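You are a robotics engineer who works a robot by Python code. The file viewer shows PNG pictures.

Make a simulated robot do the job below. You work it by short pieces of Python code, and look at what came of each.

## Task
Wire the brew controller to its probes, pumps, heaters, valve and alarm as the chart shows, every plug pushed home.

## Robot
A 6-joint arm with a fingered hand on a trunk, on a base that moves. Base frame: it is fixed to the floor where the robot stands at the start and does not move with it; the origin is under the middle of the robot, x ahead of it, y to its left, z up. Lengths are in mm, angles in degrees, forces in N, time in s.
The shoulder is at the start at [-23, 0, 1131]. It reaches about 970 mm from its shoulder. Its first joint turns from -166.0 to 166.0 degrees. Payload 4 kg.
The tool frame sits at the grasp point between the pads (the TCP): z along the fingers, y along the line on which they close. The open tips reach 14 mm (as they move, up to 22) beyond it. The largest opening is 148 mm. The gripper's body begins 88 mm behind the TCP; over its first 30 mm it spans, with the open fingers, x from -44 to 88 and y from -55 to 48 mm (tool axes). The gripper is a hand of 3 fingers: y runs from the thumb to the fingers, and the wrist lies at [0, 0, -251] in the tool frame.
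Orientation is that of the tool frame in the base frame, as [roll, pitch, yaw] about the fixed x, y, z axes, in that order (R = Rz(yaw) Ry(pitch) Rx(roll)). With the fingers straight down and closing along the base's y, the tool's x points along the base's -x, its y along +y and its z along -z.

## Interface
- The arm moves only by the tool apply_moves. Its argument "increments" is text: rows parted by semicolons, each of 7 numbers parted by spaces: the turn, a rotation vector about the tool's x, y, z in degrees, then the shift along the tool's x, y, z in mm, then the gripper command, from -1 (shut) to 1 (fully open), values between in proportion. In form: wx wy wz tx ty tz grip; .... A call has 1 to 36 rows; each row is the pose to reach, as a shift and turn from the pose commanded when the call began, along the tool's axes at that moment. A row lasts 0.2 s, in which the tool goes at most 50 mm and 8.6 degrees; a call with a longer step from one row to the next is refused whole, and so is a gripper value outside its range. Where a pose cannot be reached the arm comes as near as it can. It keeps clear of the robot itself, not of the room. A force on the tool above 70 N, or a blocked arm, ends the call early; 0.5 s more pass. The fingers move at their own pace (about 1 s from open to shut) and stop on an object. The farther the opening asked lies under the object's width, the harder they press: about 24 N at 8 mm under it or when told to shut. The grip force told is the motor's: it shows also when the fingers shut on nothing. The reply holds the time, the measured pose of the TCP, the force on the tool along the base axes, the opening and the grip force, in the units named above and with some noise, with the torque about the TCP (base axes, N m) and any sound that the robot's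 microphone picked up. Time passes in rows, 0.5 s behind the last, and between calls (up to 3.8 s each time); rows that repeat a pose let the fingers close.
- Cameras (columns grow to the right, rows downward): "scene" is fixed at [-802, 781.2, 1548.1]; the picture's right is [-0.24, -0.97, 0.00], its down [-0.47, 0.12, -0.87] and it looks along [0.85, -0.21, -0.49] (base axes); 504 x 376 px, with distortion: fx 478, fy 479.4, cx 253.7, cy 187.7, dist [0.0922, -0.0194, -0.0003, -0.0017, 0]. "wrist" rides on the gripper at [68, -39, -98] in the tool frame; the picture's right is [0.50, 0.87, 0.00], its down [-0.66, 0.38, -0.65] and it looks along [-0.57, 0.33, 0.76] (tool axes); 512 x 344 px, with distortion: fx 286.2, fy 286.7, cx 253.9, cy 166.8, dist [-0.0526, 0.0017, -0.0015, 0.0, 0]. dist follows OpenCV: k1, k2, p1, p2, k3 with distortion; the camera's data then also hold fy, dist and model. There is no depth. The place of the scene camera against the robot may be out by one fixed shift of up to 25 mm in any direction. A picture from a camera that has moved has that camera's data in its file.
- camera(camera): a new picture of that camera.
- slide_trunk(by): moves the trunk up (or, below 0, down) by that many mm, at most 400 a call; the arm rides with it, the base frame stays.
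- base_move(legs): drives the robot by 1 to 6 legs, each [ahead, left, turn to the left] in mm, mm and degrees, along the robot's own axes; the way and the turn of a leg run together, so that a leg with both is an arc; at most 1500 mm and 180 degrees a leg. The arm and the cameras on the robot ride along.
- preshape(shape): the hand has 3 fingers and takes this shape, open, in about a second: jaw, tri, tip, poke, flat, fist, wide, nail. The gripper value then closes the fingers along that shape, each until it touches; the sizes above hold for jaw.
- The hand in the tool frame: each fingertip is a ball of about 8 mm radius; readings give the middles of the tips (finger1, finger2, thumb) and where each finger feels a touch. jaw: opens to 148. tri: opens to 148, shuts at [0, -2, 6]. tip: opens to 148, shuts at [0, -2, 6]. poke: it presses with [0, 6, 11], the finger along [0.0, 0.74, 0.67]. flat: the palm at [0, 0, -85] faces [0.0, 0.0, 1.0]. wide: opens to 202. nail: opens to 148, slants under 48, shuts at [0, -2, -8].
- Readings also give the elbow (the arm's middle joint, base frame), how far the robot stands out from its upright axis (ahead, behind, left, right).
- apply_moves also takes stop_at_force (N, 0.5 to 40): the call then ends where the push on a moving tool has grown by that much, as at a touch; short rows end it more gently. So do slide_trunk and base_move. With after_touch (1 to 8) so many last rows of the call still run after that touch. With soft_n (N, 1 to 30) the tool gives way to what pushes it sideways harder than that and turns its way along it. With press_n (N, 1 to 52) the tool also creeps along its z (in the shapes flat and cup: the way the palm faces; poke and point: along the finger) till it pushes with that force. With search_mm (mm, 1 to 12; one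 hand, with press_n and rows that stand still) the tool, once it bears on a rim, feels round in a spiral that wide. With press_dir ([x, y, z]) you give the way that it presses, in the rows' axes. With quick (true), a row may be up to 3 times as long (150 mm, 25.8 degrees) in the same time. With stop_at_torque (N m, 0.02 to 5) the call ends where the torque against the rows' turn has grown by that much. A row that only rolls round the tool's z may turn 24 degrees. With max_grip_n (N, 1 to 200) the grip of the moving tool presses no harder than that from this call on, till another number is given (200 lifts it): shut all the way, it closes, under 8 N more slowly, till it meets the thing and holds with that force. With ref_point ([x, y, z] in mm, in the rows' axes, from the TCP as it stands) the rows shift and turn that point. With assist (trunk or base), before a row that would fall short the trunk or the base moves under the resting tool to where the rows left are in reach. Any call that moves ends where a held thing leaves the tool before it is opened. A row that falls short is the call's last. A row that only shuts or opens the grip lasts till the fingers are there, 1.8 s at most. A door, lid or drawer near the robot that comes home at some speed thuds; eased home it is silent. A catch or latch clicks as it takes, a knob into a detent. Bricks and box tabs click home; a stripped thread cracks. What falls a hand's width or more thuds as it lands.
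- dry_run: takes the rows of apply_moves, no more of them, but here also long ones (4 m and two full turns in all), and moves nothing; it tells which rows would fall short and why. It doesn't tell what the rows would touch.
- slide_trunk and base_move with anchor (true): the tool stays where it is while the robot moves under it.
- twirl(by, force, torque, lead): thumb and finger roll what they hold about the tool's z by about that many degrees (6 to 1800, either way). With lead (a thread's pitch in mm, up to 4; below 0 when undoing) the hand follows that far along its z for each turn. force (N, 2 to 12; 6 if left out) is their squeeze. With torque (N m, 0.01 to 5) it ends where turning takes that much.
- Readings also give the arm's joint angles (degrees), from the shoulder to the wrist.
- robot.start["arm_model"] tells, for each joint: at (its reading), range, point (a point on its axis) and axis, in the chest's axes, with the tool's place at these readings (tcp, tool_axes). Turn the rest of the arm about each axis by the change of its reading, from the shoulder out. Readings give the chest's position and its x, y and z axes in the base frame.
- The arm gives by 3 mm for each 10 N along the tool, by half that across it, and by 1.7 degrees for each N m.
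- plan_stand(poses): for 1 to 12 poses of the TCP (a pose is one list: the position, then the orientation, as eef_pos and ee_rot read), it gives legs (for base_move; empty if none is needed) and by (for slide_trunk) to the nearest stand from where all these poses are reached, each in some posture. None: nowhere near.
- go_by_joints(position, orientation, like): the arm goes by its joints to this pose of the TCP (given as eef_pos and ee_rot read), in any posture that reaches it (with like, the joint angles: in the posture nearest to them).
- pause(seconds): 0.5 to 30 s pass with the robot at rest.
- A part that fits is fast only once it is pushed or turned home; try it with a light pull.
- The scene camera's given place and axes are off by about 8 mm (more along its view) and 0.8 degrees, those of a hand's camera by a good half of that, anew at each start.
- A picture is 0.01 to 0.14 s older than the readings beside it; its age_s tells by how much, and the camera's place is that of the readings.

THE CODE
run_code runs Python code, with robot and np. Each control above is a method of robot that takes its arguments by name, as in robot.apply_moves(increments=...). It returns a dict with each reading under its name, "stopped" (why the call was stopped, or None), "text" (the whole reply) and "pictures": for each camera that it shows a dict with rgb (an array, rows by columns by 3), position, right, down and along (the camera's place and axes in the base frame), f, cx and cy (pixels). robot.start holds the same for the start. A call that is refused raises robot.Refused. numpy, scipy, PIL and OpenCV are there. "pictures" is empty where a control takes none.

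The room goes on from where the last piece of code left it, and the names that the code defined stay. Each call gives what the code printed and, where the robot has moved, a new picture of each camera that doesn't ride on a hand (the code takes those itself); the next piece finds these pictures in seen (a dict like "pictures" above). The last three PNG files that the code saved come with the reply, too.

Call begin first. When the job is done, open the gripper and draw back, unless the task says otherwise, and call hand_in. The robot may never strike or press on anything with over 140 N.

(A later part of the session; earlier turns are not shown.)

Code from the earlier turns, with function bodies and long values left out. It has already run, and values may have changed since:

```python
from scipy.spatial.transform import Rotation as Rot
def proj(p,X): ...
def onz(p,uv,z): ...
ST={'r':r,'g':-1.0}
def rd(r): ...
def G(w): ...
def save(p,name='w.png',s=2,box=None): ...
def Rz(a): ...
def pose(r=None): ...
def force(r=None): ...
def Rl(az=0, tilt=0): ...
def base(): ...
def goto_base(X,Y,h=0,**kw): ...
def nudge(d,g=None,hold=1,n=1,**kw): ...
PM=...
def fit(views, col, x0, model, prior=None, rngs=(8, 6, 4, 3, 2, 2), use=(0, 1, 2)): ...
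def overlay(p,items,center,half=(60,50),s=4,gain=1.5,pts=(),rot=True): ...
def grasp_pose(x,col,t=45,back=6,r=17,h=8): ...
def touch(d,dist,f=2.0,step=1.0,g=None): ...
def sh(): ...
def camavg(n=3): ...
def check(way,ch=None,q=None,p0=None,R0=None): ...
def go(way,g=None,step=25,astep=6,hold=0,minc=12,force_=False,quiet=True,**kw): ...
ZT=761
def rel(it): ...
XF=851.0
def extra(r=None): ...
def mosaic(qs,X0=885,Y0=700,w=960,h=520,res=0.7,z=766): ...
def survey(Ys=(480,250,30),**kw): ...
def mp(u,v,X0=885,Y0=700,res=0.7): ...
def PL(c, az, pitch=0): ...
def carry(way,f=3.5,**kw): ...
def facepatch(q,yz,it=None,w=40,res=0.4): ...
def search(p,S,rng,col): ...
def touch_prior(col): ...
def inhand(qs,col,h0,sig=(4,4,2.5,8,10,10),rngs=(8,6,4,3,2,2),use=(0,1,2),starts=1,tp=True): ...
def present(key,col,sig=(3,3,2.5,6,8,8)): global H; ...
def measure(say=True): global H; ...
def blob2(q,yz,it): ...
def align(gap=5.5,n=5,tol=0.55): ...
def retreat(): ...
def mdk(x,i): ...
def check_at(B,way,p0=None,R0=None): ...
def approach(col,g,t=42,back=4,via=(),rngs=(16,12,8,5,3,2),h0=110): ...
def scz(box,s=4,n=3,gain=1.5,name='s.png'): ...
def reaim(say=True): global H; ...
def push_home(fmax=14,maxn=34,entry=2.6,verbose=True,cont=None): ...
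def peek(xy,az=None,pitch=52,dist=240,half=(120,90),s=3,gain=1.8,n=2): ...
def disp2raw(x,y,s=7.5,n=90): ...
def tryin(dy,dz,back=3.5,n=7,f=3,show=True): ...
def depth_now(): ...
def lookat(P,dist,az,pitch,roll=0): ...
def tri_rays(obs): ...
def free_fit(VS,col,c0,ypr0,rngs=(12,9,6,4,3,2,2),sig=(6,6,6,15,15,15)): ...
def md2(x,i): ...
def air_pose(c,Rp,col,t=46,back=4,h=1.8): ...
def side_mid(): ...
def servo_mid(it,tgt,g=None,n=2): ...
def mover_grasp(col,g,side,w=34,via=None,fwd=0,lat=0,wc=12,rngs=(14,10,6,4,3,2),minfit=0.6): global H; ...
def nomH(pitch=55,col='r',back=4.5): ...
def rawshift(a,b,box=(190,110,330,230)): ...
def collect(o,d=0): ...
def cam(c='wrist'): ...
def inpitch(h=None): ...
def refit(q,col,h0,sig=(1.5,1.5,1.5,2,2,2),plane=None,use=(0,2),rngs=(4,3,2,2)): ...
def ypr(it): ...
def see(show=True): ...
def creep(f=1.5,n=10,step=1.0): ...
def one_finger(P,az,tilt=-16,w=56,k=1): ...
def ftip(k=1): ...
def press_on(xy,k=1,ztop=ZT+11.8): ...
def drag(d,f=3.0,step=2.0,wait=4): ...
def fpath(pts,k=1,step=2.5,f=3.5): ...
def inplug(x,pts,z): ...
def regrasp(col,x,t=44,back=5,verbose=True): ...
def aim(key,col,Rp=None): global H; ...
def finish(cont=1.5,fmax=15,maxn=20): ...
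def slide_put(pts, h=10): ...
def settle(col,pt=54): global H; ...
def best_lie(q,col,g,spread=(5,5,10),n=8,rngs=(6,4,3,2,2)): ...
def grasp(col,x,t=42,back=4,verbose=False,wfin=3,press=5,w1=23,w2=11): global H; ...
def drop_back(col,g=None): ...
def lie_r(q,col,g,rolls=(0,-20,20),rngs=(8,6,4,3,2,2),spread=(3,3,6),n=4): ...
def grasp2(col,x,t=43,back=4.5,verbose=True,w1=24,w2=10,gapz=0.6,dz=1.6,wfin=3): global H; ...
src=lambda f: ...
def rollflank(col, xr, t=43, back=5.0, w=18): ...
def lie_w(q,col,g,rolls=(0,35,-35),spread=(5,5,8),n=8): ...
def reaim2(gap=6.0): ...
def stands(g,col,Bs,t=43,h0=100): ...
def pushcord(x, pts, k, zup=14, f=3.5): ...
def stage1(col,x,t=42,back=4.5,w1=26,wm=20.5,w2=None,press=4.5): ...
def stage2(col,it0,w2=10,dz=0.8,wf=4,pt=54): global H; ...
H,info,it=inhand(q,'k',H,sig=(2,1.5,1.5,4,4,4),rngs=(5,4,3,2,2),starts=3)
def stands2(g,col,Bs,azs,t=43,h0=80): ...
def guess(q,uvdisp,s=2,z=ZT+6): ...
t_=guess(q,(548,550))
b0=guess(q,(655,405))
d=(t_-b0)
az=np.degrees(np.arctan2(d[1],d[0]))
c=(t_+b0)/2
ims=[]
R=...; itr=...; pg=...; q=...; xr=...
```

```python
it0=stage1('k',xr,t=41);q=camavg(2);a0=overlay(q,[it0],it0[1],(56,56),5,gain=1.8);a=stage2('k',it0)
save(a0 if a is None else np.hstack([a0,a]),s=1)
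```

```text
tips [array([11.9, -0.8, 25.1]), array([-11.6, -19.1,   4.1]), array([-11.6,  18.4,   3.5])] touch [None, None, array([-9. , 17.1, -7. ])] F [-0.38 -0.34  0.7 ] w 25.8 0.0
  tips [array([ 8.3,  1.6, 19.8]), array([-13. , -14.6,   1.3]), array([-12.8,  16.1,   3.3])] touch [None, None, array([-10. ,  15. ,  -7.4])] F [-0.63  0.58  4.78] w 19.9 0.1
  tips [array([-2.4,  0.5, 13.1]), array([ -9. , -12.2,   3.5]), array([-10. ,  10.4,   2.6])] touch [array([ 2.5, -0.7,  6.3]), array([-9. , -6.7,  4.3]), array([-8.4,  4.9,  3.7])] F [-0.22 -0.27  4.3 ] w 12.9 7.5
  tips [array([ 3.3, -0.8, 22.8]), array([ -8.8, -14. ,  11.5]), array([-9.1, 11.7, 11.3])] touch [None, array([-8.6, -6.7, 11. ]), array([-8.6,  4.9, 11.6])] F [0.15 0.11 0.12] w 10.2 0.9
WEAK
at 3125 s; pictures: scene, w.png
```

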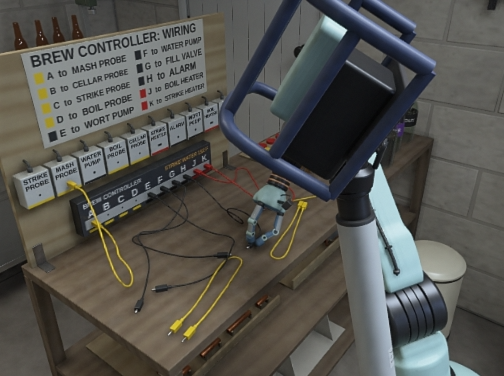

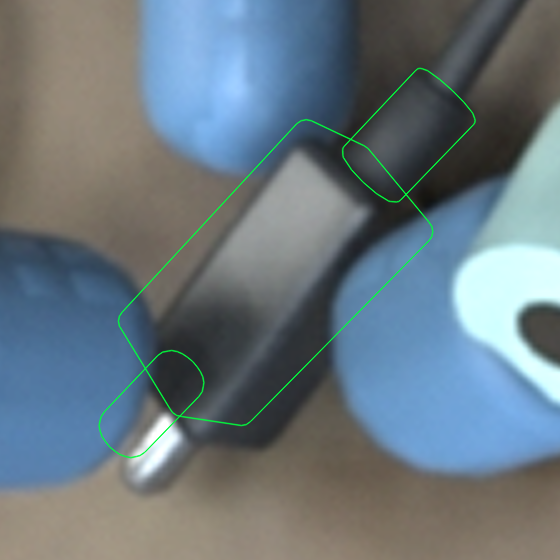

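```python
nudge([0,0,0],g=G(4),hold=5);rel(it0);sh()
if ST['r']['grip_force']<14 and ST['r']['grip_width']>6:
    nudge([0,0,0],g=G(0.5),hold=5);rel(it0);sh()
nudge([0,0,8],n=2,hold=2)
def settle(col,pt=54):
    global H
    rd(robot.pause(seconds=1.0));q=camavg(3);best=None
    for p_ in (pt-3,pt+4,pt+10):
        h,info,it=inhand(q,col,nomH(p_,col),sig=(2.5,1.5,1.5,4 if col=='r' else 6,4,4),rngs=(6,5,4,3,2,2),starts=3)
        print('  try',p_,'pitch %.1f'%inpitch(h),info['x'].round(1),info['inl'],info['mad'],info['n'])
        s=info['inl']*min(1,info['n']/22)-0.3*info['mad']
        if best is None or s>best[0]: best=(s,h,it)
    s,H,it=best;print('pitch %.1f'%inpitch());rel(it)
    return overlay(q,[it],it[1],(56,56),5,gain=1.6)
a=settle('k',56);save(a,s=1.2)
```

```text
tips [array([-5.6,  0.2, 20.5]), array([ -7. , -13. ,  12.6]), array([-8.1, 10.2, 11.6])] touch [array([-2.9, -3.9, 13.1]), array([-7.9, -6.7, 13.3]), array([-7.3,  4.3, 11.3])] F [-0.1  -0.14 -0.1 ] w 8.7 10.6
p [499.57 263.79 786.9 ] F [-0.1  -0.14 -0.1 ] w 8.7 10.6 [[1.9, 0.7, 1.1], [-10.1, 9.1, 6.1], [0.2, -11.8, 6.2]] [[-2.6, 2.9, 8.4], [-7.2, 3.5, 5.0], [-2.4, -6.5, 6.9]] {}
  tips [array([-5.6,  0.2, 20.5]), array([ -7.7, -11.6,  12.9]), array([-7.7, 10.4, 11.5])] touch [array([-3.4, -3.1, 12.2]), array([-7.5, -6.8, 13.4]), array([-8. ,  4.8, 11.8])] F [-0.05  0.09 -0.27] w 8.0 17.0
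p [499.57 263.79 786.9 ] F [-0.05  0.09 -0.27] w 8.0 17.0 [[1.9, 0.7, 1.1], [-9.7, 7.7, 5.4], [0.5, -11.8, 6.5]] [[-3.0, 1.7, 8.8], [-6.9, 3.8, 5.2], [-2.3, -7.0, 6.1]] {}
  try 53 pitch 57.1 [-1.2  0.7 -1.3 -2.2  4.4  6.3] 0.71 0.25 24
  try 60 pitch 60.9 [ 0.1  0.5 -0.7 -1.2  1.   3.7] 0.76 0.16 19
  try 66 pitch 63.6 [ 1.2  0.3 -0.1 -0.4 -2.4  1.9] 0.7 0.17 18
pitch 57.1
  tips [array([-8.7,  1.2, 12.6]), array([ -9.8, -10.2,   4.2]), array([-7. , 11.6,  3.8])] touch [array([-4.1, -1.7,  5.1]), array([-9.2, -6. ,  4.9]), array([-7.2,  6.1,  4.1])] F [ 0.11  0.01 -0.18] w 8.0 17.1
at 3130 s; pictures: scene, w.png
```

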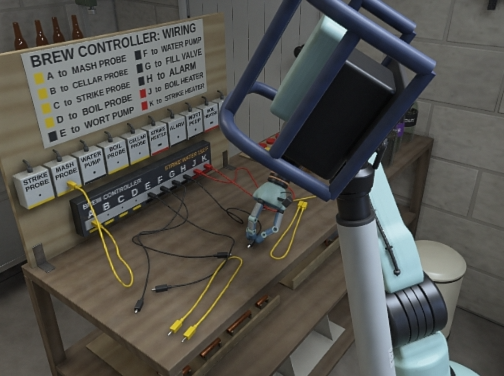

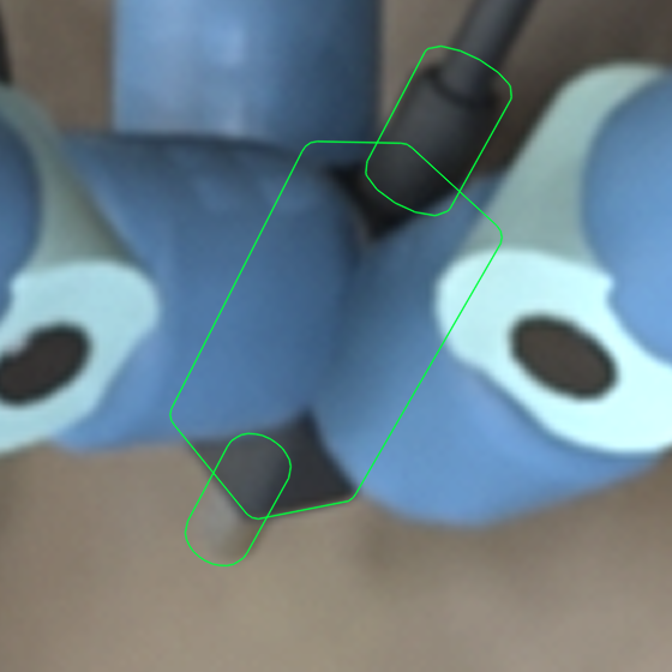

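```python
q=camavg(3);H,info,it=inhand(q,'k',nomH(66,'k'),sig=(2.5,1.5,1.5,6,4,4),rngs=(6,5,4,3,2,2),starts=3);print(inpitch(),info['inl'])
carry([PL((530,272,805),65,25),PL((580,255,820),30,28),PL((620,225,835),5,25)],quiet=False);sh()
q=camavg(2);it=(PM['k'],q['tcp']+q['R']@H[0],q['R']@H[1]);save(overlay(q,[it],q['tcp'],(256,172),2,gain=1.8),s=1)
```

```text
63.54682027704443 0.71
{'air': 406, 'amber': 546, 'stout': 656, 'pale': 451, 'wheat': 349, 'panel': 225, 'table': 33, 'lim': 34, 'j6': 25, 'err': np.float64(0.0), 'q': array([ 24.,   2., 112.,  53.,  25.,  -8.])}
p [612.13 224.81 850.2 ] F [ 0.99 -0.51  0.2 ] w 8.0 17.4 [[0.9, 1.4, 0.6], [-8.6, 8.4, 5.7], [-0.1, -10.9, 5.1]] [[-4.7, 1.8, 7.5], [-6.8, 4.2, 5.1], [-1.8, -7.4, 6.8]] {}
at 3136 s; pictures: scene, w.png
```

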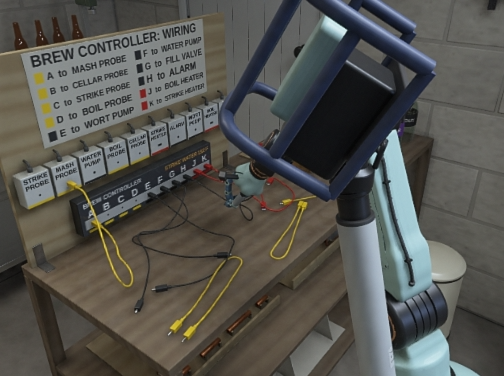

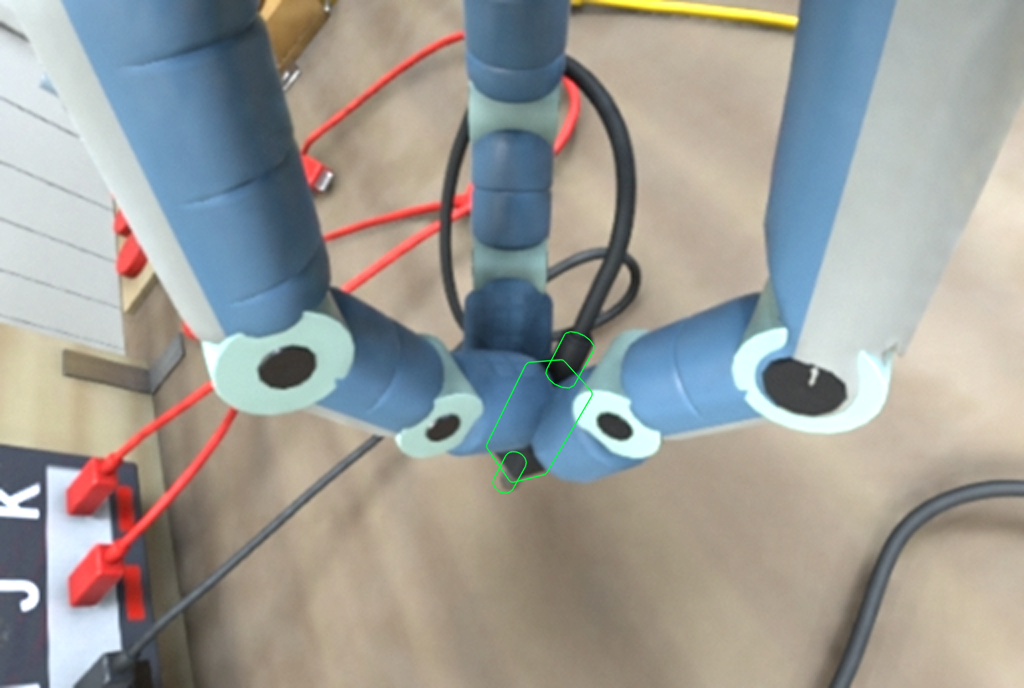

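```python
carry([PL((660,195,885),0,18),PL((730,186,950),0,8),PL((780,186,975),0,0)],quiet=False);sh()
a=aim('ALARM','k');b_=creep();sh();save(np.vstack([np.pad(a,((0,0),(0,b_.shape[1]-a.shape[1]),(0,0))),b_]),s=1)
```

```text
{'air': 511, 'amber': 656, 'stout': 765, 'pale': 558, 'wheat': 457, 'panel': 85, 'table': 99, 'lim': 36, 'j6': 20, 'err': np.float64(0.0), 'q': array([ 23.,  11.,  89.,  83.,  21., -26.])}
p [767.11 187.03 985.3 ] F [0.01 0.5  0.2 ] w 8.0 16.9 [[0.9, 1.4, 0.6], [-8.6, 8.4, 5.7], [-0.1, -10.9, 5.1]] [[-4.2, 2.7, 8.3], [-6.5, 4.3, 5.3], [-2.1, -6.2, 5.8]] {}
refit [-1.4 -0.4 -0.3 -0.2  1.   0.5] 0.94 pitch 64.5
hole [186.19 965.43] map [185.57 964.9 ]
hole [185.6  965.98] tip->hole [7.89 1.55 0.65]
hole [186.14 965.78] tip->hole [ 7.07 -0.23 -0.73]
hole [185.38 965.02] tip->hole [ 6.61 -0.61  0.02]
hole [185.85 965.74] tip->hole [5.45 0.5  0.57]
steps 8 F [-2.91 -3.31 -1.04] model tip [852.92 184.16 964.95]
p [818.43 185.04 975.3 ] F [-3.1  -3.32 -0.73] w 6.1 23.8 [[-1.4, 1.3, -0.2], [-7.9, 8.6, 5.1], [-0.3, -5.1, 3.3]] [None, [-7.4, 5.2, 11.0], [-1.7, -2.4, 5.9]] {}
at 3163 s; pictures: scene, w.png
```

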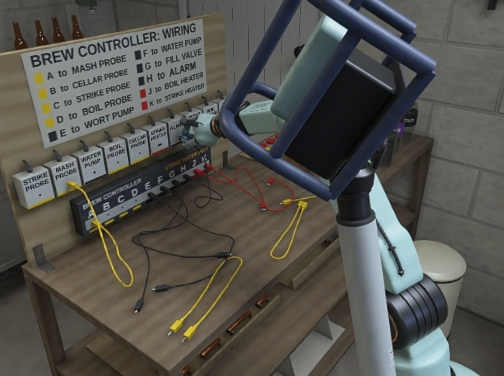

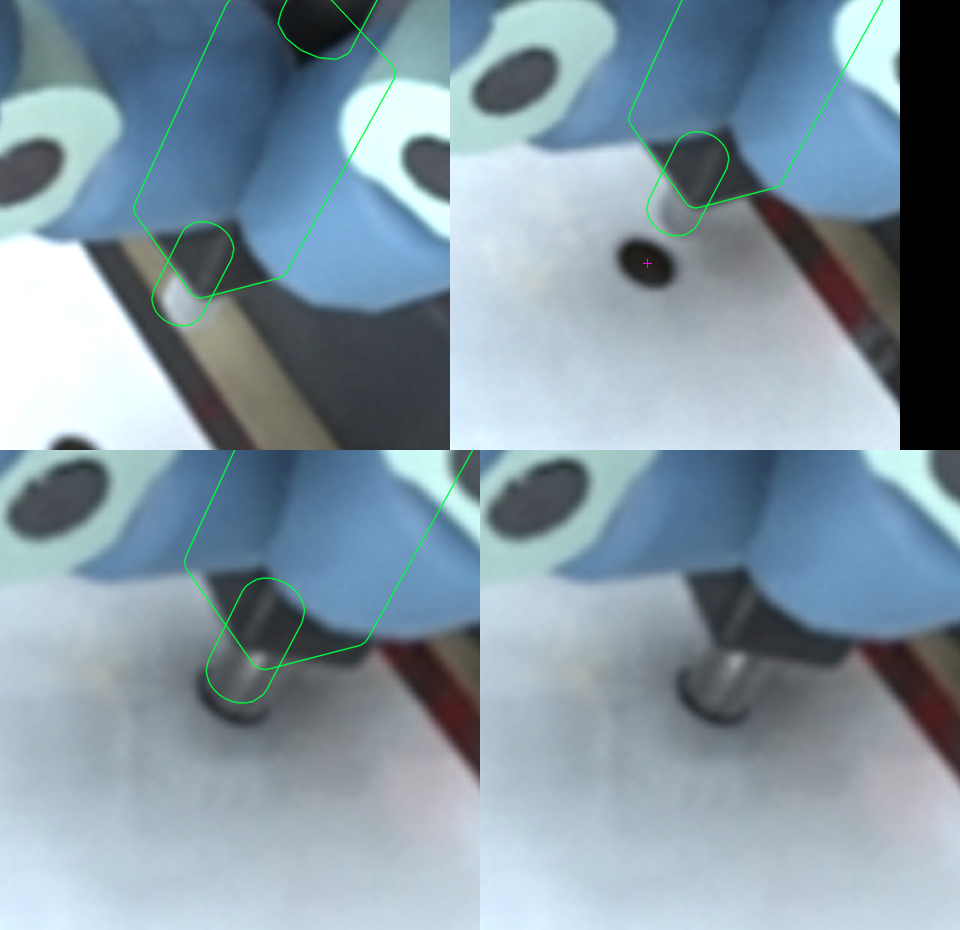

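```python
q=camavg(3);q['pinpol']=0;ims=[];S_=[]
for ro in (0,25,45):
    def md(x,i):
        R=Rot.from_euler('ZYX',x[3:6],degrees=True).as_matrix()
        return PM['k'],np.array([XF+x[0],x[1],x[2]])-R[:,0]*(9.5+13.6),R
    x0=np.array([0.7,185.6,965.4,0,-5,ro],float)
    x,info=fit([q],'k',x0,md,prior=lambda x:0.5*(x-x0)/np.array([1,.7,.7,10,10,25]),rngs=(8,6,4,3,2,2),use=(0,2));it=md(x,0)
    print(x.round(1),info['inl'],info['mad'],info['n']);rel(it);S_.append(it);ims.append(overlay(q,[it],it[1],(45,65),5,gain=1.6))
save(np.hstack(ims+[overlay(q,[],it[1],(45,65),5,gain=1.6)]),s=1)
```

```text
[  1.3 185.3 966.4   0.9  -4.7  15.6] 0.68 0.16 15
  tips [array([-10.5,   1.6,  11.2]), array([-7.4, -8.9,  9.5]), array([-8.2,  6.4,  6.1])] touch [None, array([-2.8, -7.2,  4.8]), array([-6.1,  3.1,  5.8])] F [-3.1  -3.32 -0.73] w 6.1 23.8
[  1.1 185.1 966.2   0.3  -4.   19.7] 0.67 0.18 16
  tips [array([-10.4,   2.1,  10.9]), array([-7.2, -8.5,  9.9]), array([-8.1,  6.6,  5.5])] touch [None, array([-2.5, -7. ,  5.2]), array([-6. ,  3.3,  5.4])] F [-3.1  -3.32 -0.73] w 6.1 23.8
[  0.7 185.1 966.1  -0.4  -3.   25.5] 0.74 0.07 15
  tips [array([-10.2,   2.7,  10.4]), array([-6.8, -7.9, 10.5]), array([-8. ,  6.6,  4.6])] touch [None, array([-2.1, -6.8,  5.7]), array([-5.7,  3.3,  4.8])] F [-3.1  -3.32 -0.73] w 6.1 23.8
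at 3163 s; pictures: w.png
```

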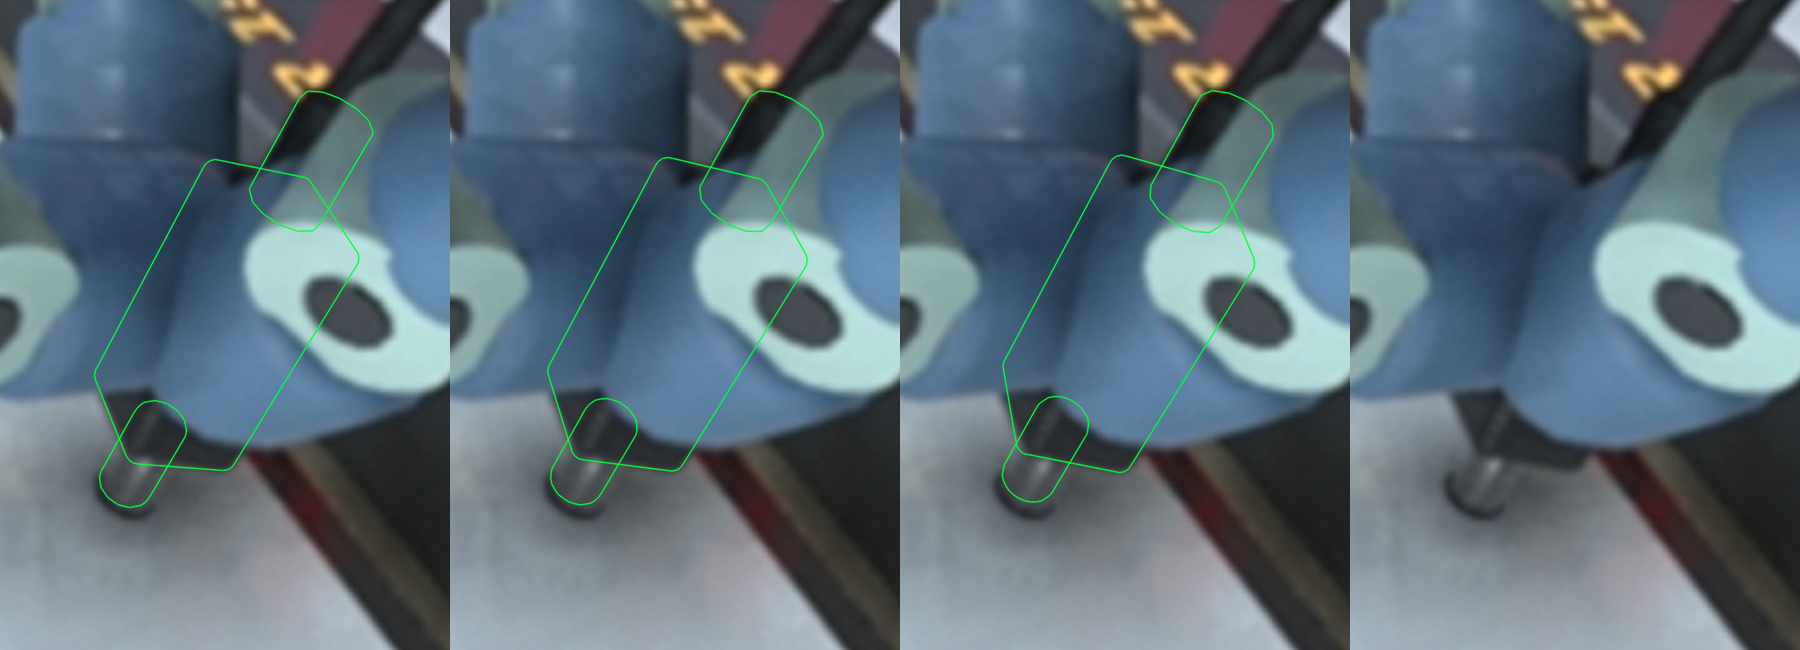

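```python
for i in range(6):
    F_=force();nudge([1.3,np.clip(F_[1]*0.2,-.7,.7),np.clip(F_[2]*0.2,-.5,.5)],hold=1);print(pose()[0].round(1),force().round(1),ST['r']['grip_width'],ST['r']['grip_force'],ST['r'].get('touch'),extra() or '')
    if force()[0]<-9 or ST['r'].get('touch') is None: break
q=camavg(3);save(overlay(q,[],q['tcp']+[5,0,-8],(70,70),5,gain=1.6),s=1)
```

```text
[818.1 185.1 974.7] [-3.3 -2.5 -1.1] 6.1 23.6 [None, [-8.1, 4.8, 11.4], [-2.5, -2.4, 6.2]] 
[818.3 184.7 974.8] [-5.1 -1.2 -1. ] 6.1 24.0 [None, [-8.2, 5.6, 10.4], None] 
[820.2 184.7 976.4] [-6.2 -0.8  0.2] 6.2 24.2 [None, [-6.8, 5.0, 9.1], None] 
[824.1 185.  973.7] [-0.2 -1.   0.7] 0.0 19.0 None
at 3167 s; pictures: scene, w.png
```

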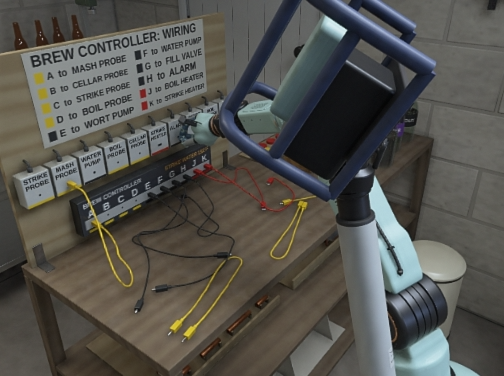

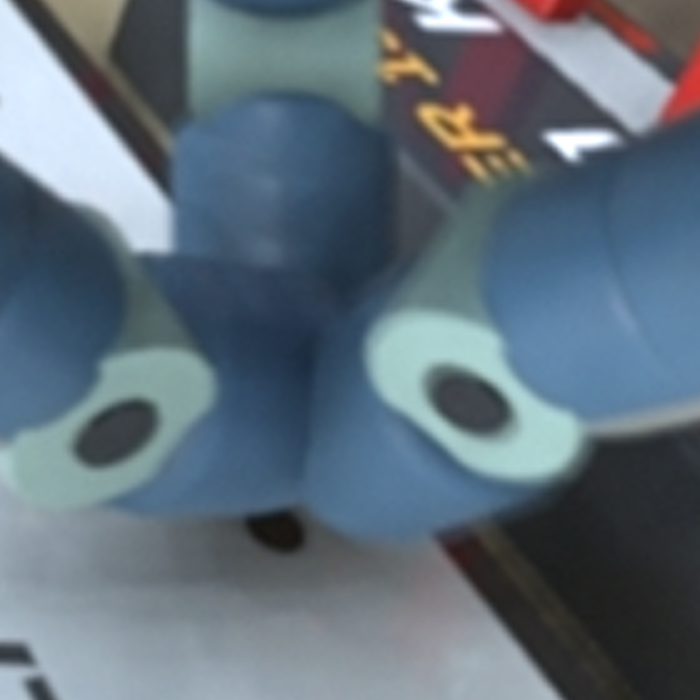

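```python
nudge([-15,0,5],n=3,hold=0);nudge([0,0,0],g=G(55),hold=3);retreat()
def gq():
    t=np.array(ST['r']['fingertips']);sep=np.linalg.norm(t[1]-t[2]);D=np.linalg.norm(t[0]-(t[1]+t[2])/2)
    print('grip: sep %.1f D %.1f w %.1f F %.1f'%(sep,D,ST['r']['grip_width'],ST['r']['grip_force']),[v is not None for v in (ST['r'].get('touch') or [None]*3)]);return sep,D
go([((530,290,1000),Rl(0,-3))],g=1,step=35,hold=3);q=camavg(2)
save(mosaic([q],X0=885,Y0=600,w=620,h=430,res=0.5),'o.png',1)
scz((110,165,290,300),s=5)
```

```text
at 3178 s; pictures: scene, o.png, s.png
```

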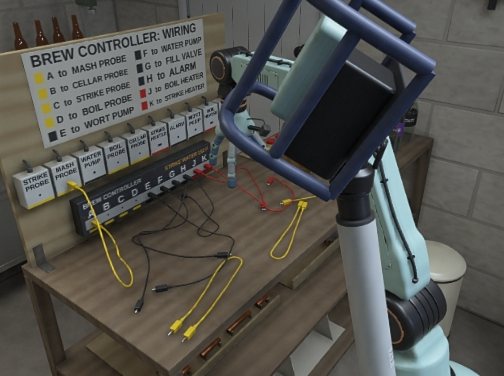

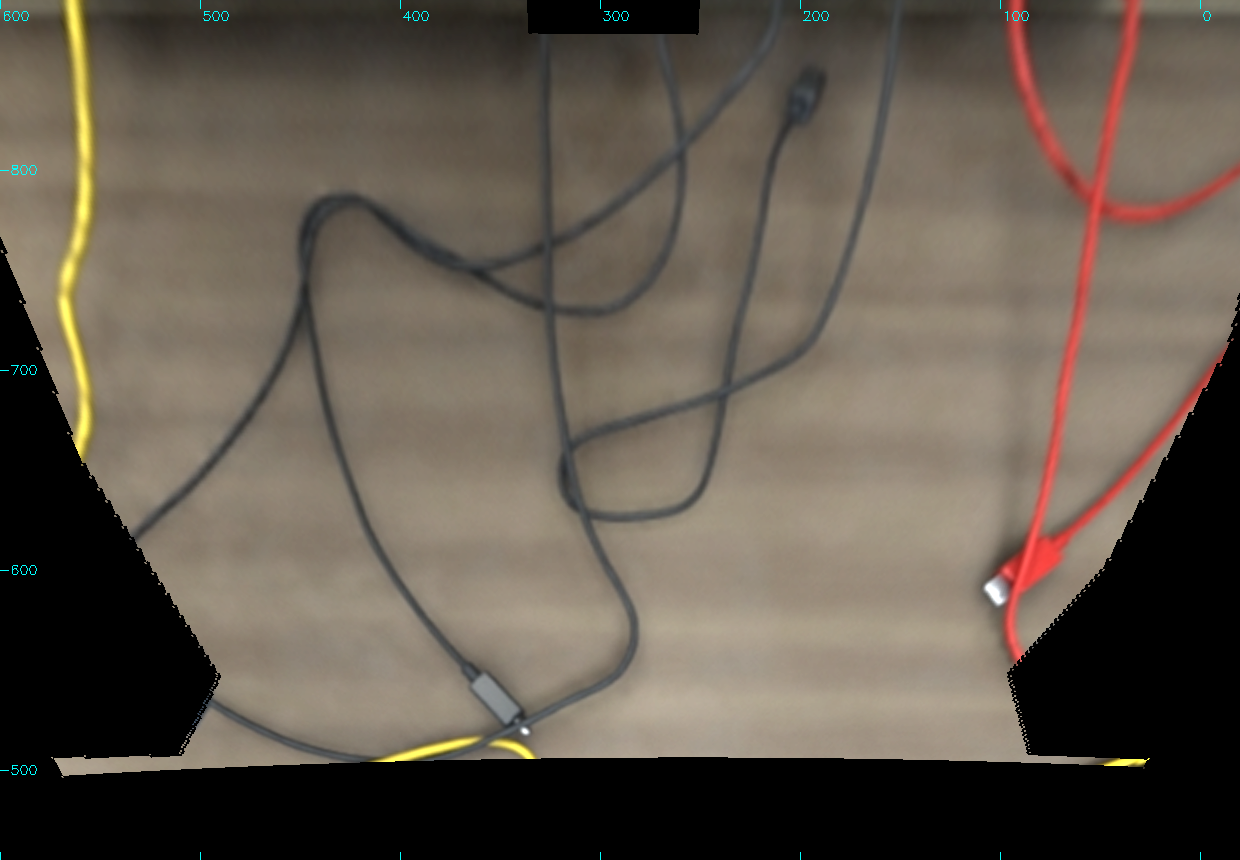

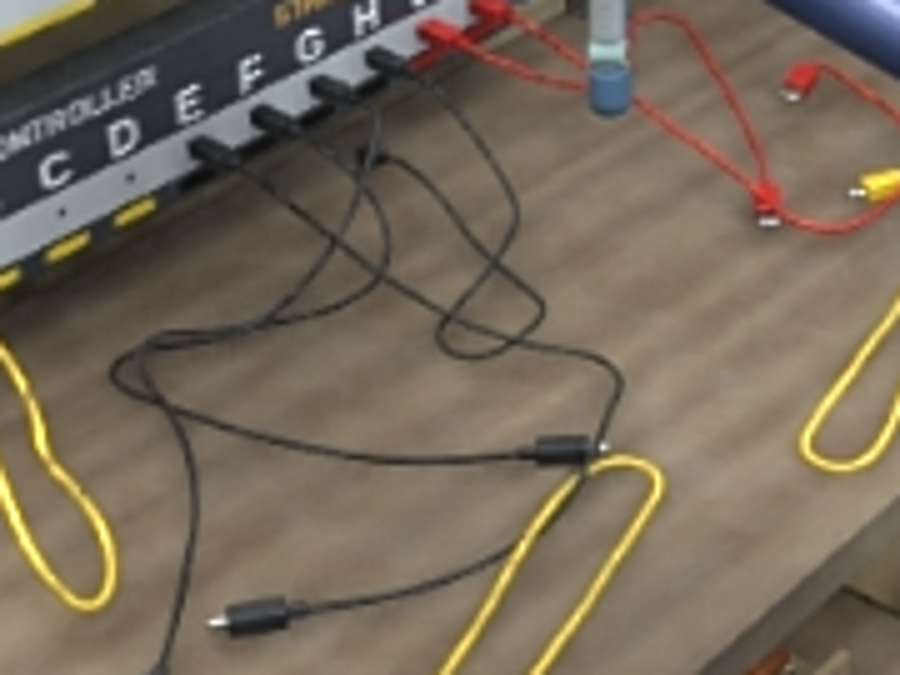

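```python
goto_base(90,260)
P=np.array([655,272,769.]);p1,R1=one_finger(P,-75)
go([(p1+[-30,0,120],R1),(p1+[0,0,35],R1)],g=G(56),step=25,hold=3,quiet=False,stop_at_force=3)
q=camavg(2);a0=overlay(q,[],q['tcp'],(256,172),1,gain=1.8,pts=[np.r_[P[:2],763]])
nudge([0,0,-26],n=5,hold=1,stop_at_force=3);print(touch([0,0,-1],14,1.5),ftip(),force());nudge([0,0,0.7],hold=2);z=ftip()[2]
r=fpath([(620,258,z),(560,232,z)],step=4,f=3);print(r['stopped'],ftip(),force())
q=camavg(2);save(np.hstack([a0,overlay(q,[],q['tcp'],(256,172),1,gain=1.8)]),s=1.5)
scz((110,165,290,300),s=5)
```

```text
base [ 87.21 262.92   0.15]
{'air': 528, 'amber': 666, 'stout': 778, 'pale': 564, 'wheat': 463, 'panel': 120, 'table': 63, 'lim': 22, 'j6': 74, 'err': np.float64(0.0), 'q': array([ 3., 23., 75., 17., 74.,  7.])}
True [654.28 272.36 769.08] [ 0.26 -0.32  1.2 ]
None [559.68 231.69 768.55] [-0.16  0.12 -0.5 ]
at 3202 s; pictures: scene, w.png, s.png
```

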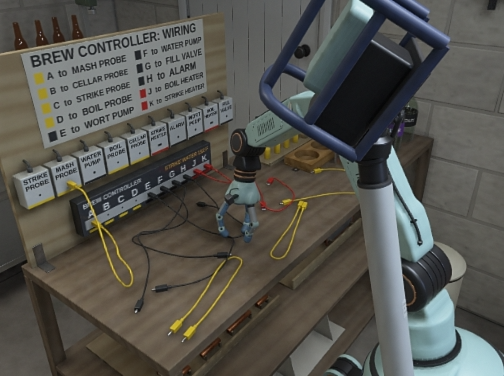

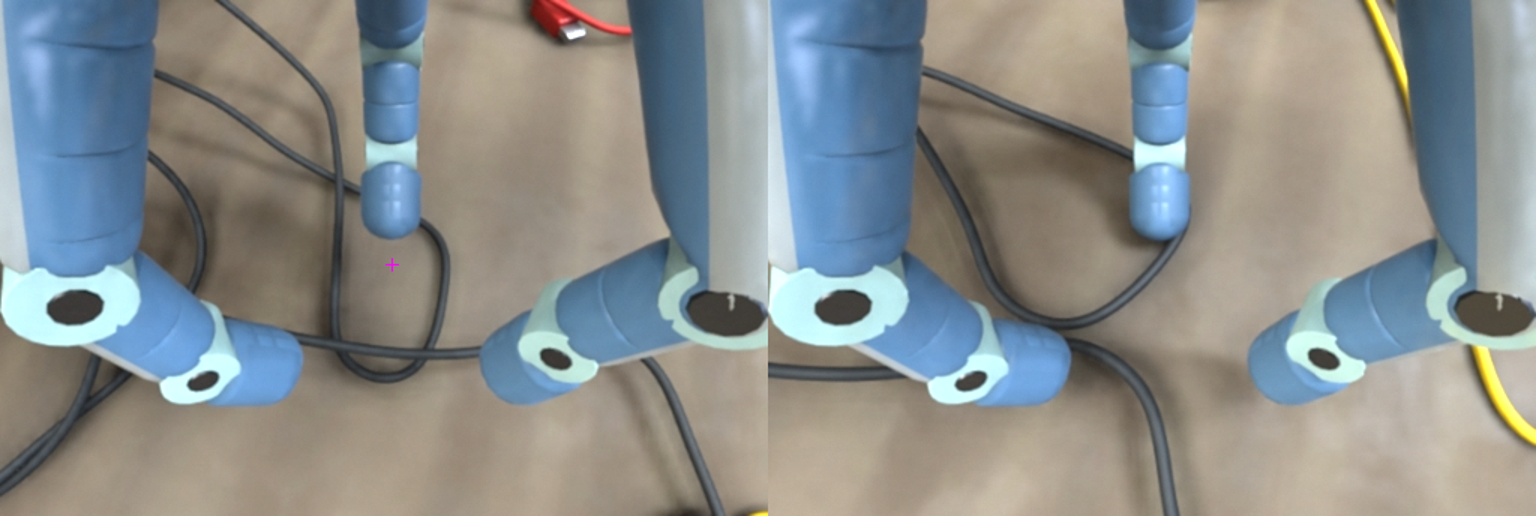

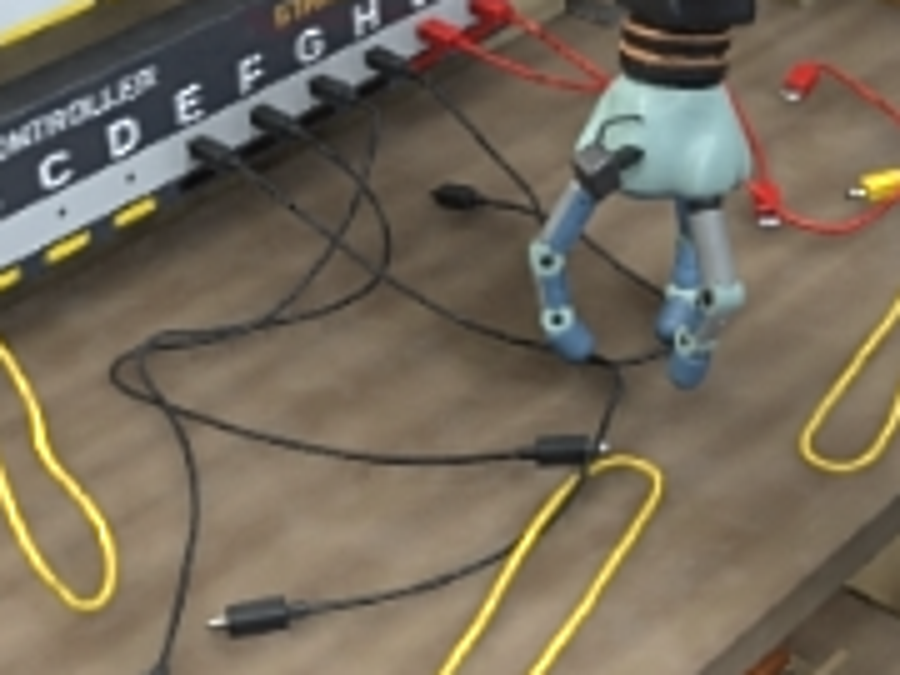

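```python
r=fpath([(520,195,z),(497,160,z)],step=4,f=3);print(r['stopped'],ftip(),force())
q=camavg(2);save(overlay(q,[],q['tcp'],(256,172),2,gain=1.8),s=1)
scz((130,165,310,300),s=5)
```

```text
None [497.21 160.26 770.65] [ 0.61 -0.85  0.5 ]
at 3208 s; pictures: scene, w.png, s.png
```

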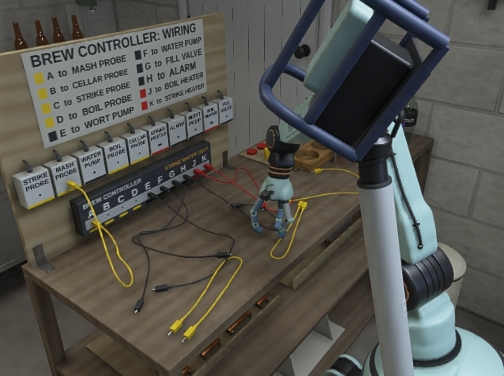

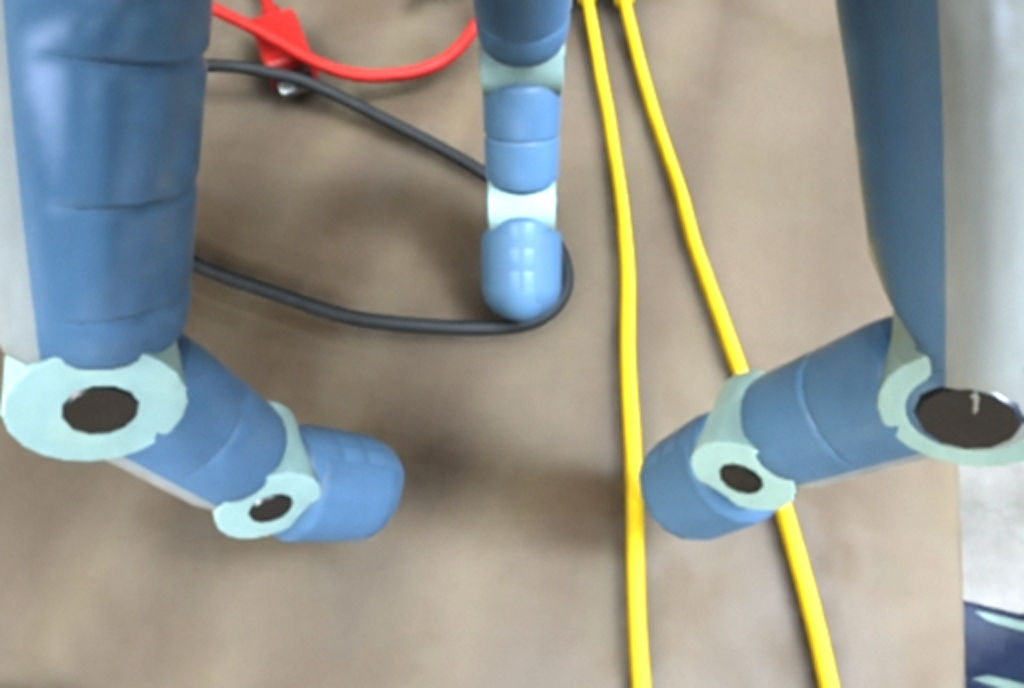

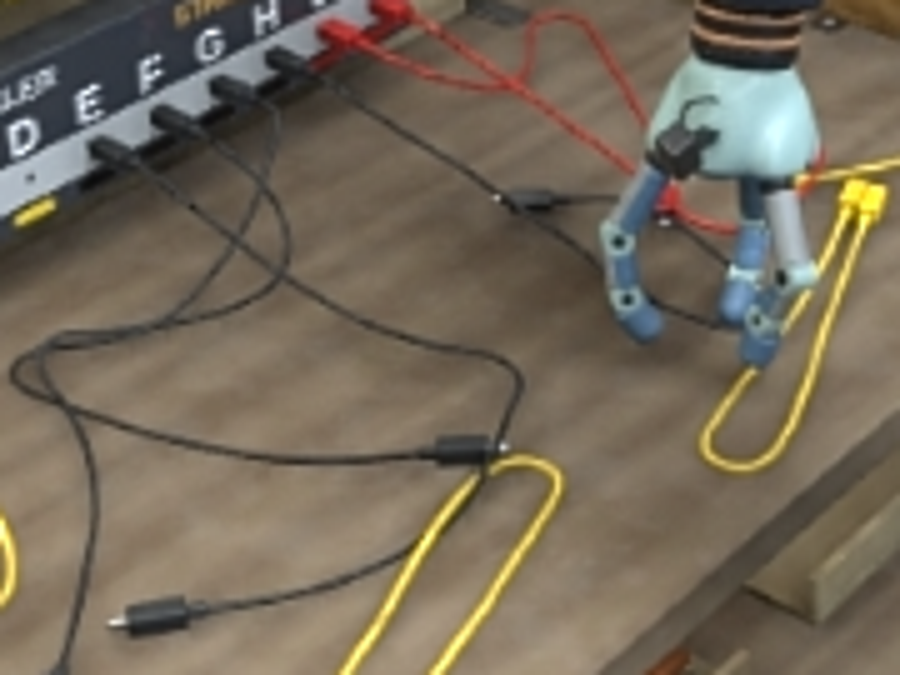

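```python
r=fpath([(520,165,z+1)],step=5,f=3);nudge([0,0,60],n=4,hold=1)
def top(Y=None,X=520,Y0=None,w=620,res=0.5,z=1000):
    b=base();Y=b[1] if Y is None else Y
    go([((X,Y,z),Rl(0,-3))],g=1,step=35,hold=3);q=camavg(2)
    save(mosaic([q],X0=870,Y0=(Y+310 if Y0 is None else Y0),w=w,h=470,res=res),'o.png',1);return q
q=top(200,500)
```

```text
at 3214 s; pictures: scene, o.png
```

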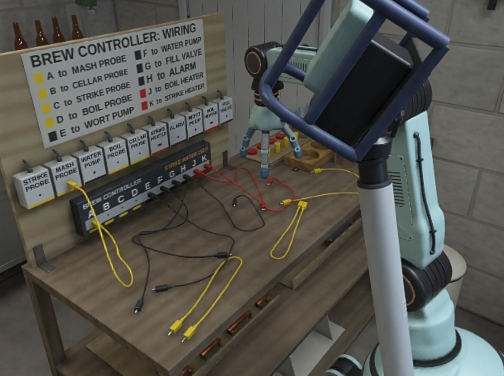

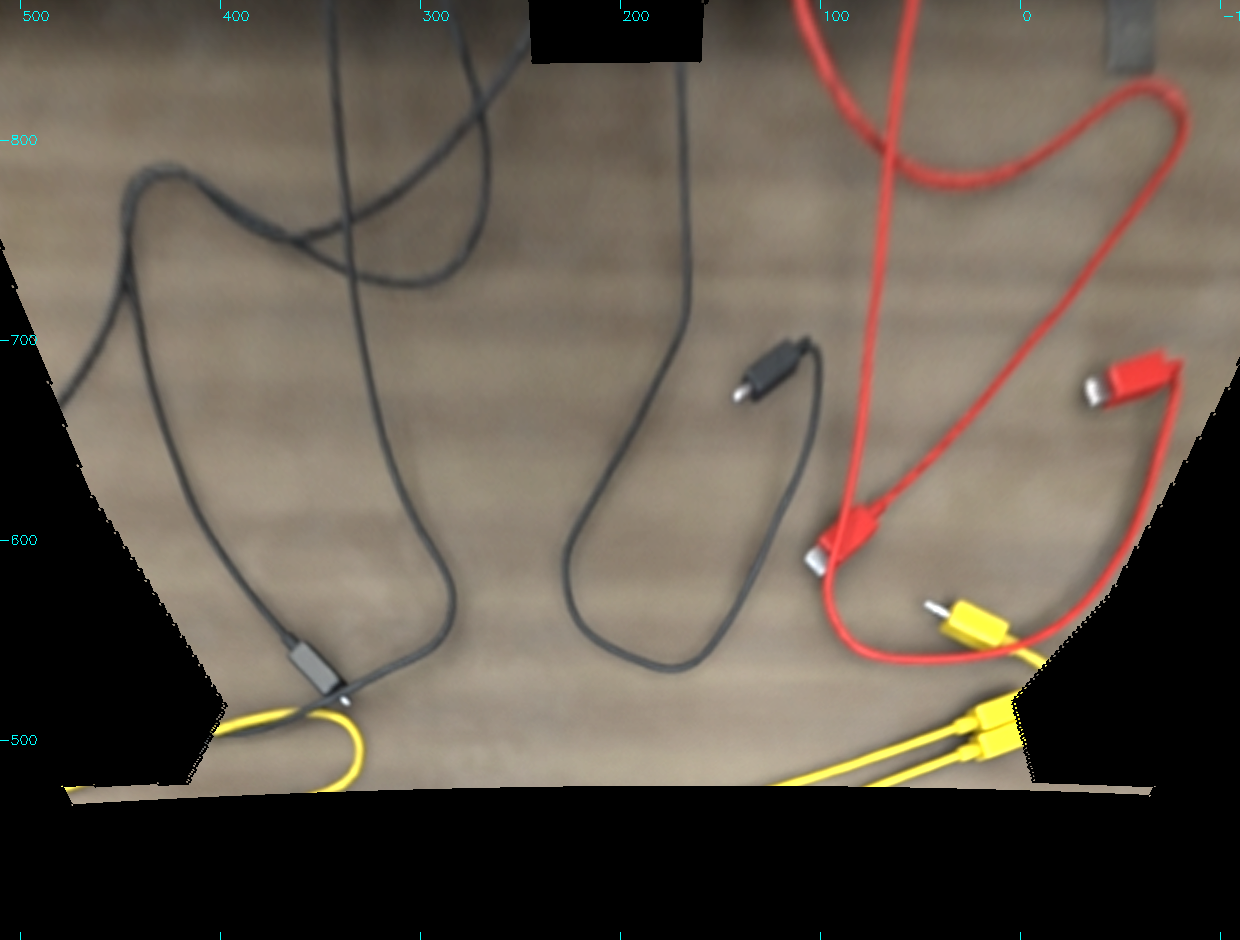

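```python
MROT=[0]
def mover_pose(x,side):
    th=x[2]+90*side;R=Rl(th+120,0);R=Rz(MROT[0])@R;u=np.array([np.cos(np.radians(th)),np.sin(np.radians(th)),0])
    return np.array([x[0],x[1],ZT+14.5])-4*u,R
MROT[0]=120;g=(686,124,128);pg,R=mover_pose(g,1)
for B in [(87,263),(100,100),(100,0),(100,400)]:
    way=[((560,150,950),Rl(45,0)),(pg+[0,0,100],R),(pg,R)]
    w=check_at(B,way);print(B,w)
    way+=[((660,100,830),Rz(-80)@R),((600,20,830),Rz(-160)@R),((520,-90,830),Rz(-230)@R),((450,-200,830),Rz(-290)@R)]
    w=check_at(B,way);print('   ',w)
```

```text
(87, 263) {'panel': 95, 'table': 20, 'lim': 0, 'j6': 69, 'err': np.float64(0.2), 'q': array([  14.,   32.,   65.,    4.,   70., -172.])}
    {'panel': 95, 'table': 20, 'lim': 0, 'j6': 69, 'err': np.float64(0.2), 'q': array([56., 28., 71., 12., 73., 73.])}
(100, 100) {'panel': 95, 'table': 20, 'lim': 17, 'j6': 65, 'err': np.float64(0.0), 'q': array([  -3.,   27.,   74.,   -1.,   66., -155.])}
    {'panel': 95, 'table': 20, 'lim': 17, 'j6': 60, 'err': np.float64(0.2), 'q': array([ 45.,   7., 102.,  11.,  61.,  83.])}
(100, 0) {'panel': 95, 'table': 20, 'lim': 27, 'j6': 67, 'err': np.float64(0.0), 'q': array([ -13.,   29.,   70.,   -3.,   67., -144.])}
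    {'panel': 95, 'table': 20, 'lim': 27, 'j6': 57, 'err': np.float64(0.2), 'q': array([ 33.,  -2., 113.,   9.,  58.,  95.])}
(100, 400) {'panel': 95, 'table': 20, 'lim': -13, 'j6': 75, 'err': np.float64(0.0), 'q': array([  27.,   39.,   54.,    6.,   75., -185.])}
    {'panel': 95, 'table': 20, 'lim': -13, 'j6': 75, 'err': np.float64(5.5), 'q': array([ 63.,  69.,  -4.,  13., 108.,  74.])}
at 3214 s; pictures: none, as the robot has not moved
```

```python
go([((560,200,980),Rl(20,0))],g=G(70),step=35)
goto_base(98,100)
go([((600,130,930),Rl(55,0)),(pg+[0,0,100],R),(pg+[0,0,45],R)],g=G(70),step=30,astep=8,hold=3,quiet=False)
q=camavg(3);xr,info,itr=lie_w(q,'k',g,rolls=(0,30,-30),n=5)
save(overlay(q,[itr],itr[1],(130,100),4,gain=1.8),s=1)
```

```text
base [103.83  99.29   0.25]
{'air': 379, 'amber': 524, 'stout': 632, 'pale': 428, 'wheat': 327, 'panel': 95, 'table': 65, 'lim': 16, 'j6': 71, 'err': np.float64(0.3), 'q': array([  -3.,   25.,   70.,   -1.,   72., -155.])}
lie [685.2 123.1 127.7  -3.5] 0.89 0.12 58
at 3221 s; pictures: scene, w.png
```

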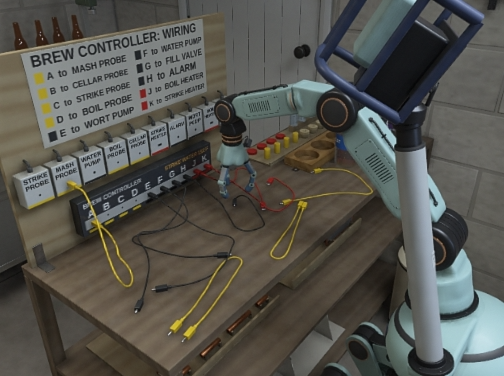

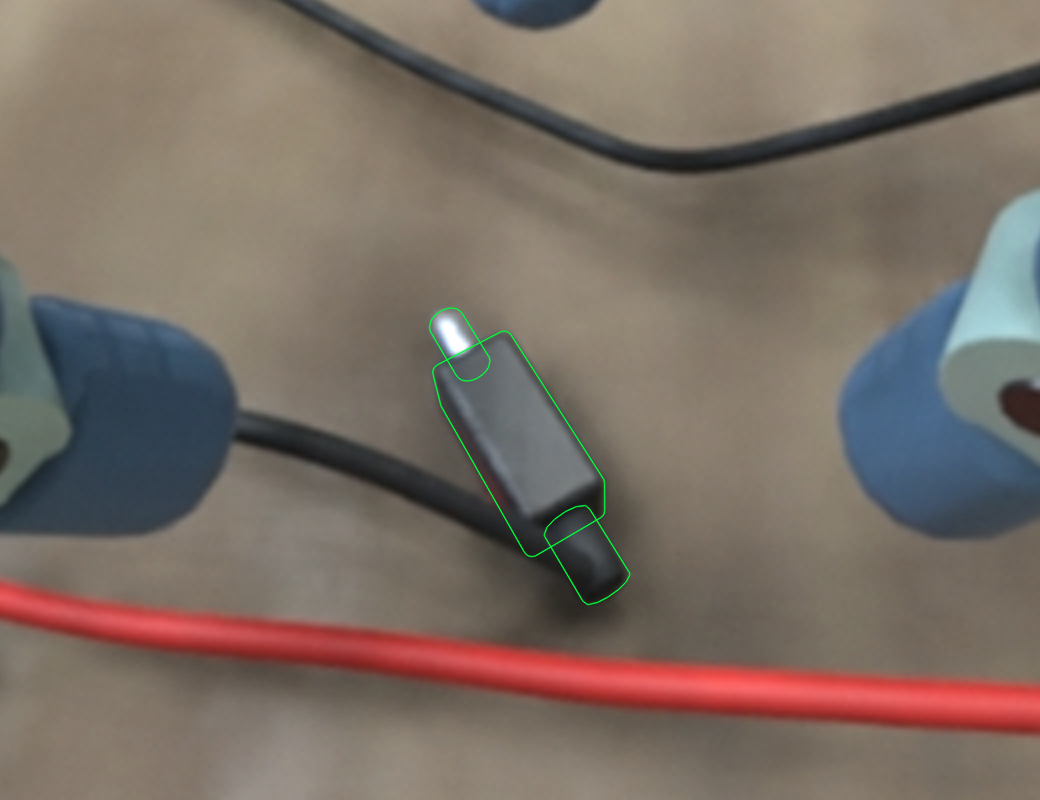

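```python
def undisp(q,center,half,s,xy):
    u_,v_=proj(q,center);x0=int(np.clip(u_-half[0],0,512-2*half[0]));y0=int(np.clip(v_-half[1],0,344-2*half[1]))
    return np.array([x0+2*half[0]-xy[0]/s-0.5,y0+2*half[1]-xy[1]/s-0.5])
for xy in [(240,425),(320,447),(400,480),(480,520),(530,550)]:
    for z in (ZT+2,ZT+5):
        P=onz(q,undisp(q,itr[1],(130,100),4,xy),z);print(xy,z-ZT,(Rz(xr[2]).T@(P-itr[1])).round(1),end=' ')
    print()
```

```text
(240, 425) 2 [23.6 32.9 -4.2] (240, 425) 5 [21.9 32.9 -1.2] 
(320, 447) 2 [14.8 24.1 -4.2] (320, 447) 5 [13.2 24.3 -1.2] 
(400, 480) 2 [ 4.7 16.2 -4.2] (400, 480) 5 [ 3.3 16.6 -1.2] 
(480, 520) 2 [-5.9  9.2 -4.2] (480, 520) 5 [-7.   9.7 -1.2] 
(530, 550) 2 [-12.8   5.3  -4.2] (530, 550) 5 [-13.8   5.9  -1.2]
at 3221 s; pictures: none, as the robot has not moved
```

```python
def pinpose(PA,th,roles,w=38,dz=11.0,gam=8):
    r=8+w/2;T=np.array([[.866*r,.5*r,6],[-.866*r,.5*r,6],[0,-r,5.6]]);A,B,C=T[list(roles)]
    s=np.linalg.norm(B-A);e1=(B-A)/s;e2=C-A-e1*((C-A)@e1);e2/=np.linalg.norm(e2)
    al=np.arcsin(dz/s);t=np.radians(th);E1=np.array([np.cos(t)*np.cos(al),np.sin(t)*np.cos(al),-np.sin(al)])
    side=np.array([np.sin(t),-np.cos(t),0])*(1 if (roles[1]-roles[0])%3==1 else -1);upv=np.cross(side,E1);upv*=np.sign(upv[2])
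    E2=side*np.cos(np.radians(gam))+upv*np.sin(np.radians(gam))
    R=np.c_[E1,E2,np.cross(E1,E2)]@np.c_[e1,e2,np.cross(e1,e2)].T
    return np.array(PA,float)-R@A,R
PA=np.r_[xr[:2],ZT+19.8];az=xr[2]
for roles in [(0,1,2),(1,2,0),(2,0,1)]:
    p_,R_=pinpose(PA,az+25,roles);yaw=np.degrees(np.arctan2(*((R_@[-.866,.5,0])[[1,0]])));print(roles,'cam az',round(yaw),R_[:,2])
    pre=[(pose()[0]+[0,0,50],pose()[1])]
    y0=98;yaw=yaw if yaw<100 else yaw-360
    for y in np.linspace(y0,yaw,5)[1:]: pre.append((p_+[0,0,70],Rl(y,0)))
    way=pre+[pinpose(PA,az+t,roles) for t in range(25,200,25)]
    print(check(way))
```

```text
(0, 1, 2) cam az -176 [ 0.27  0.01 -0.96]
{'air': 384, 'amber': 518, 'stout': 630, 'pale': 406, 'wheat': 308, 'panel': 38, 'table': 25, 'lim': 16, 'j6': 40, 'err': np.float64(0.3), 'q': array([  4.,  38.,  53.,   7.,  89., -38.])}
(1, 2, 0) cam az -57 [ 0.28  0.02 -0.96]
{'air': 382, 'amber': 512, 'stout': 626, 'pale': 398, 'wheat': 297, 'panel': 33, 'table': 25, 'lim': 14, 'j6': 38, 'err': np.float64(0.3), 'q': array([   4.,   39.,   51.,    7.,   91., -158.])}
(2, 0, 1) cam az 65 [ 0.27  0.02 -0.96]
{'air': 384, 'amber': 519, 'stout': 631, 'pale': 407, 'wheat': 309, 'panel': 36, 'table': 25, 'lim': -105, 'j6': 40, 'err': np.float64(0.3), 'q': array([   3.,   38.,   52.,    6.,   90., -277.])}
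at 3221 s; pictures: none, as the robot has not moved
```

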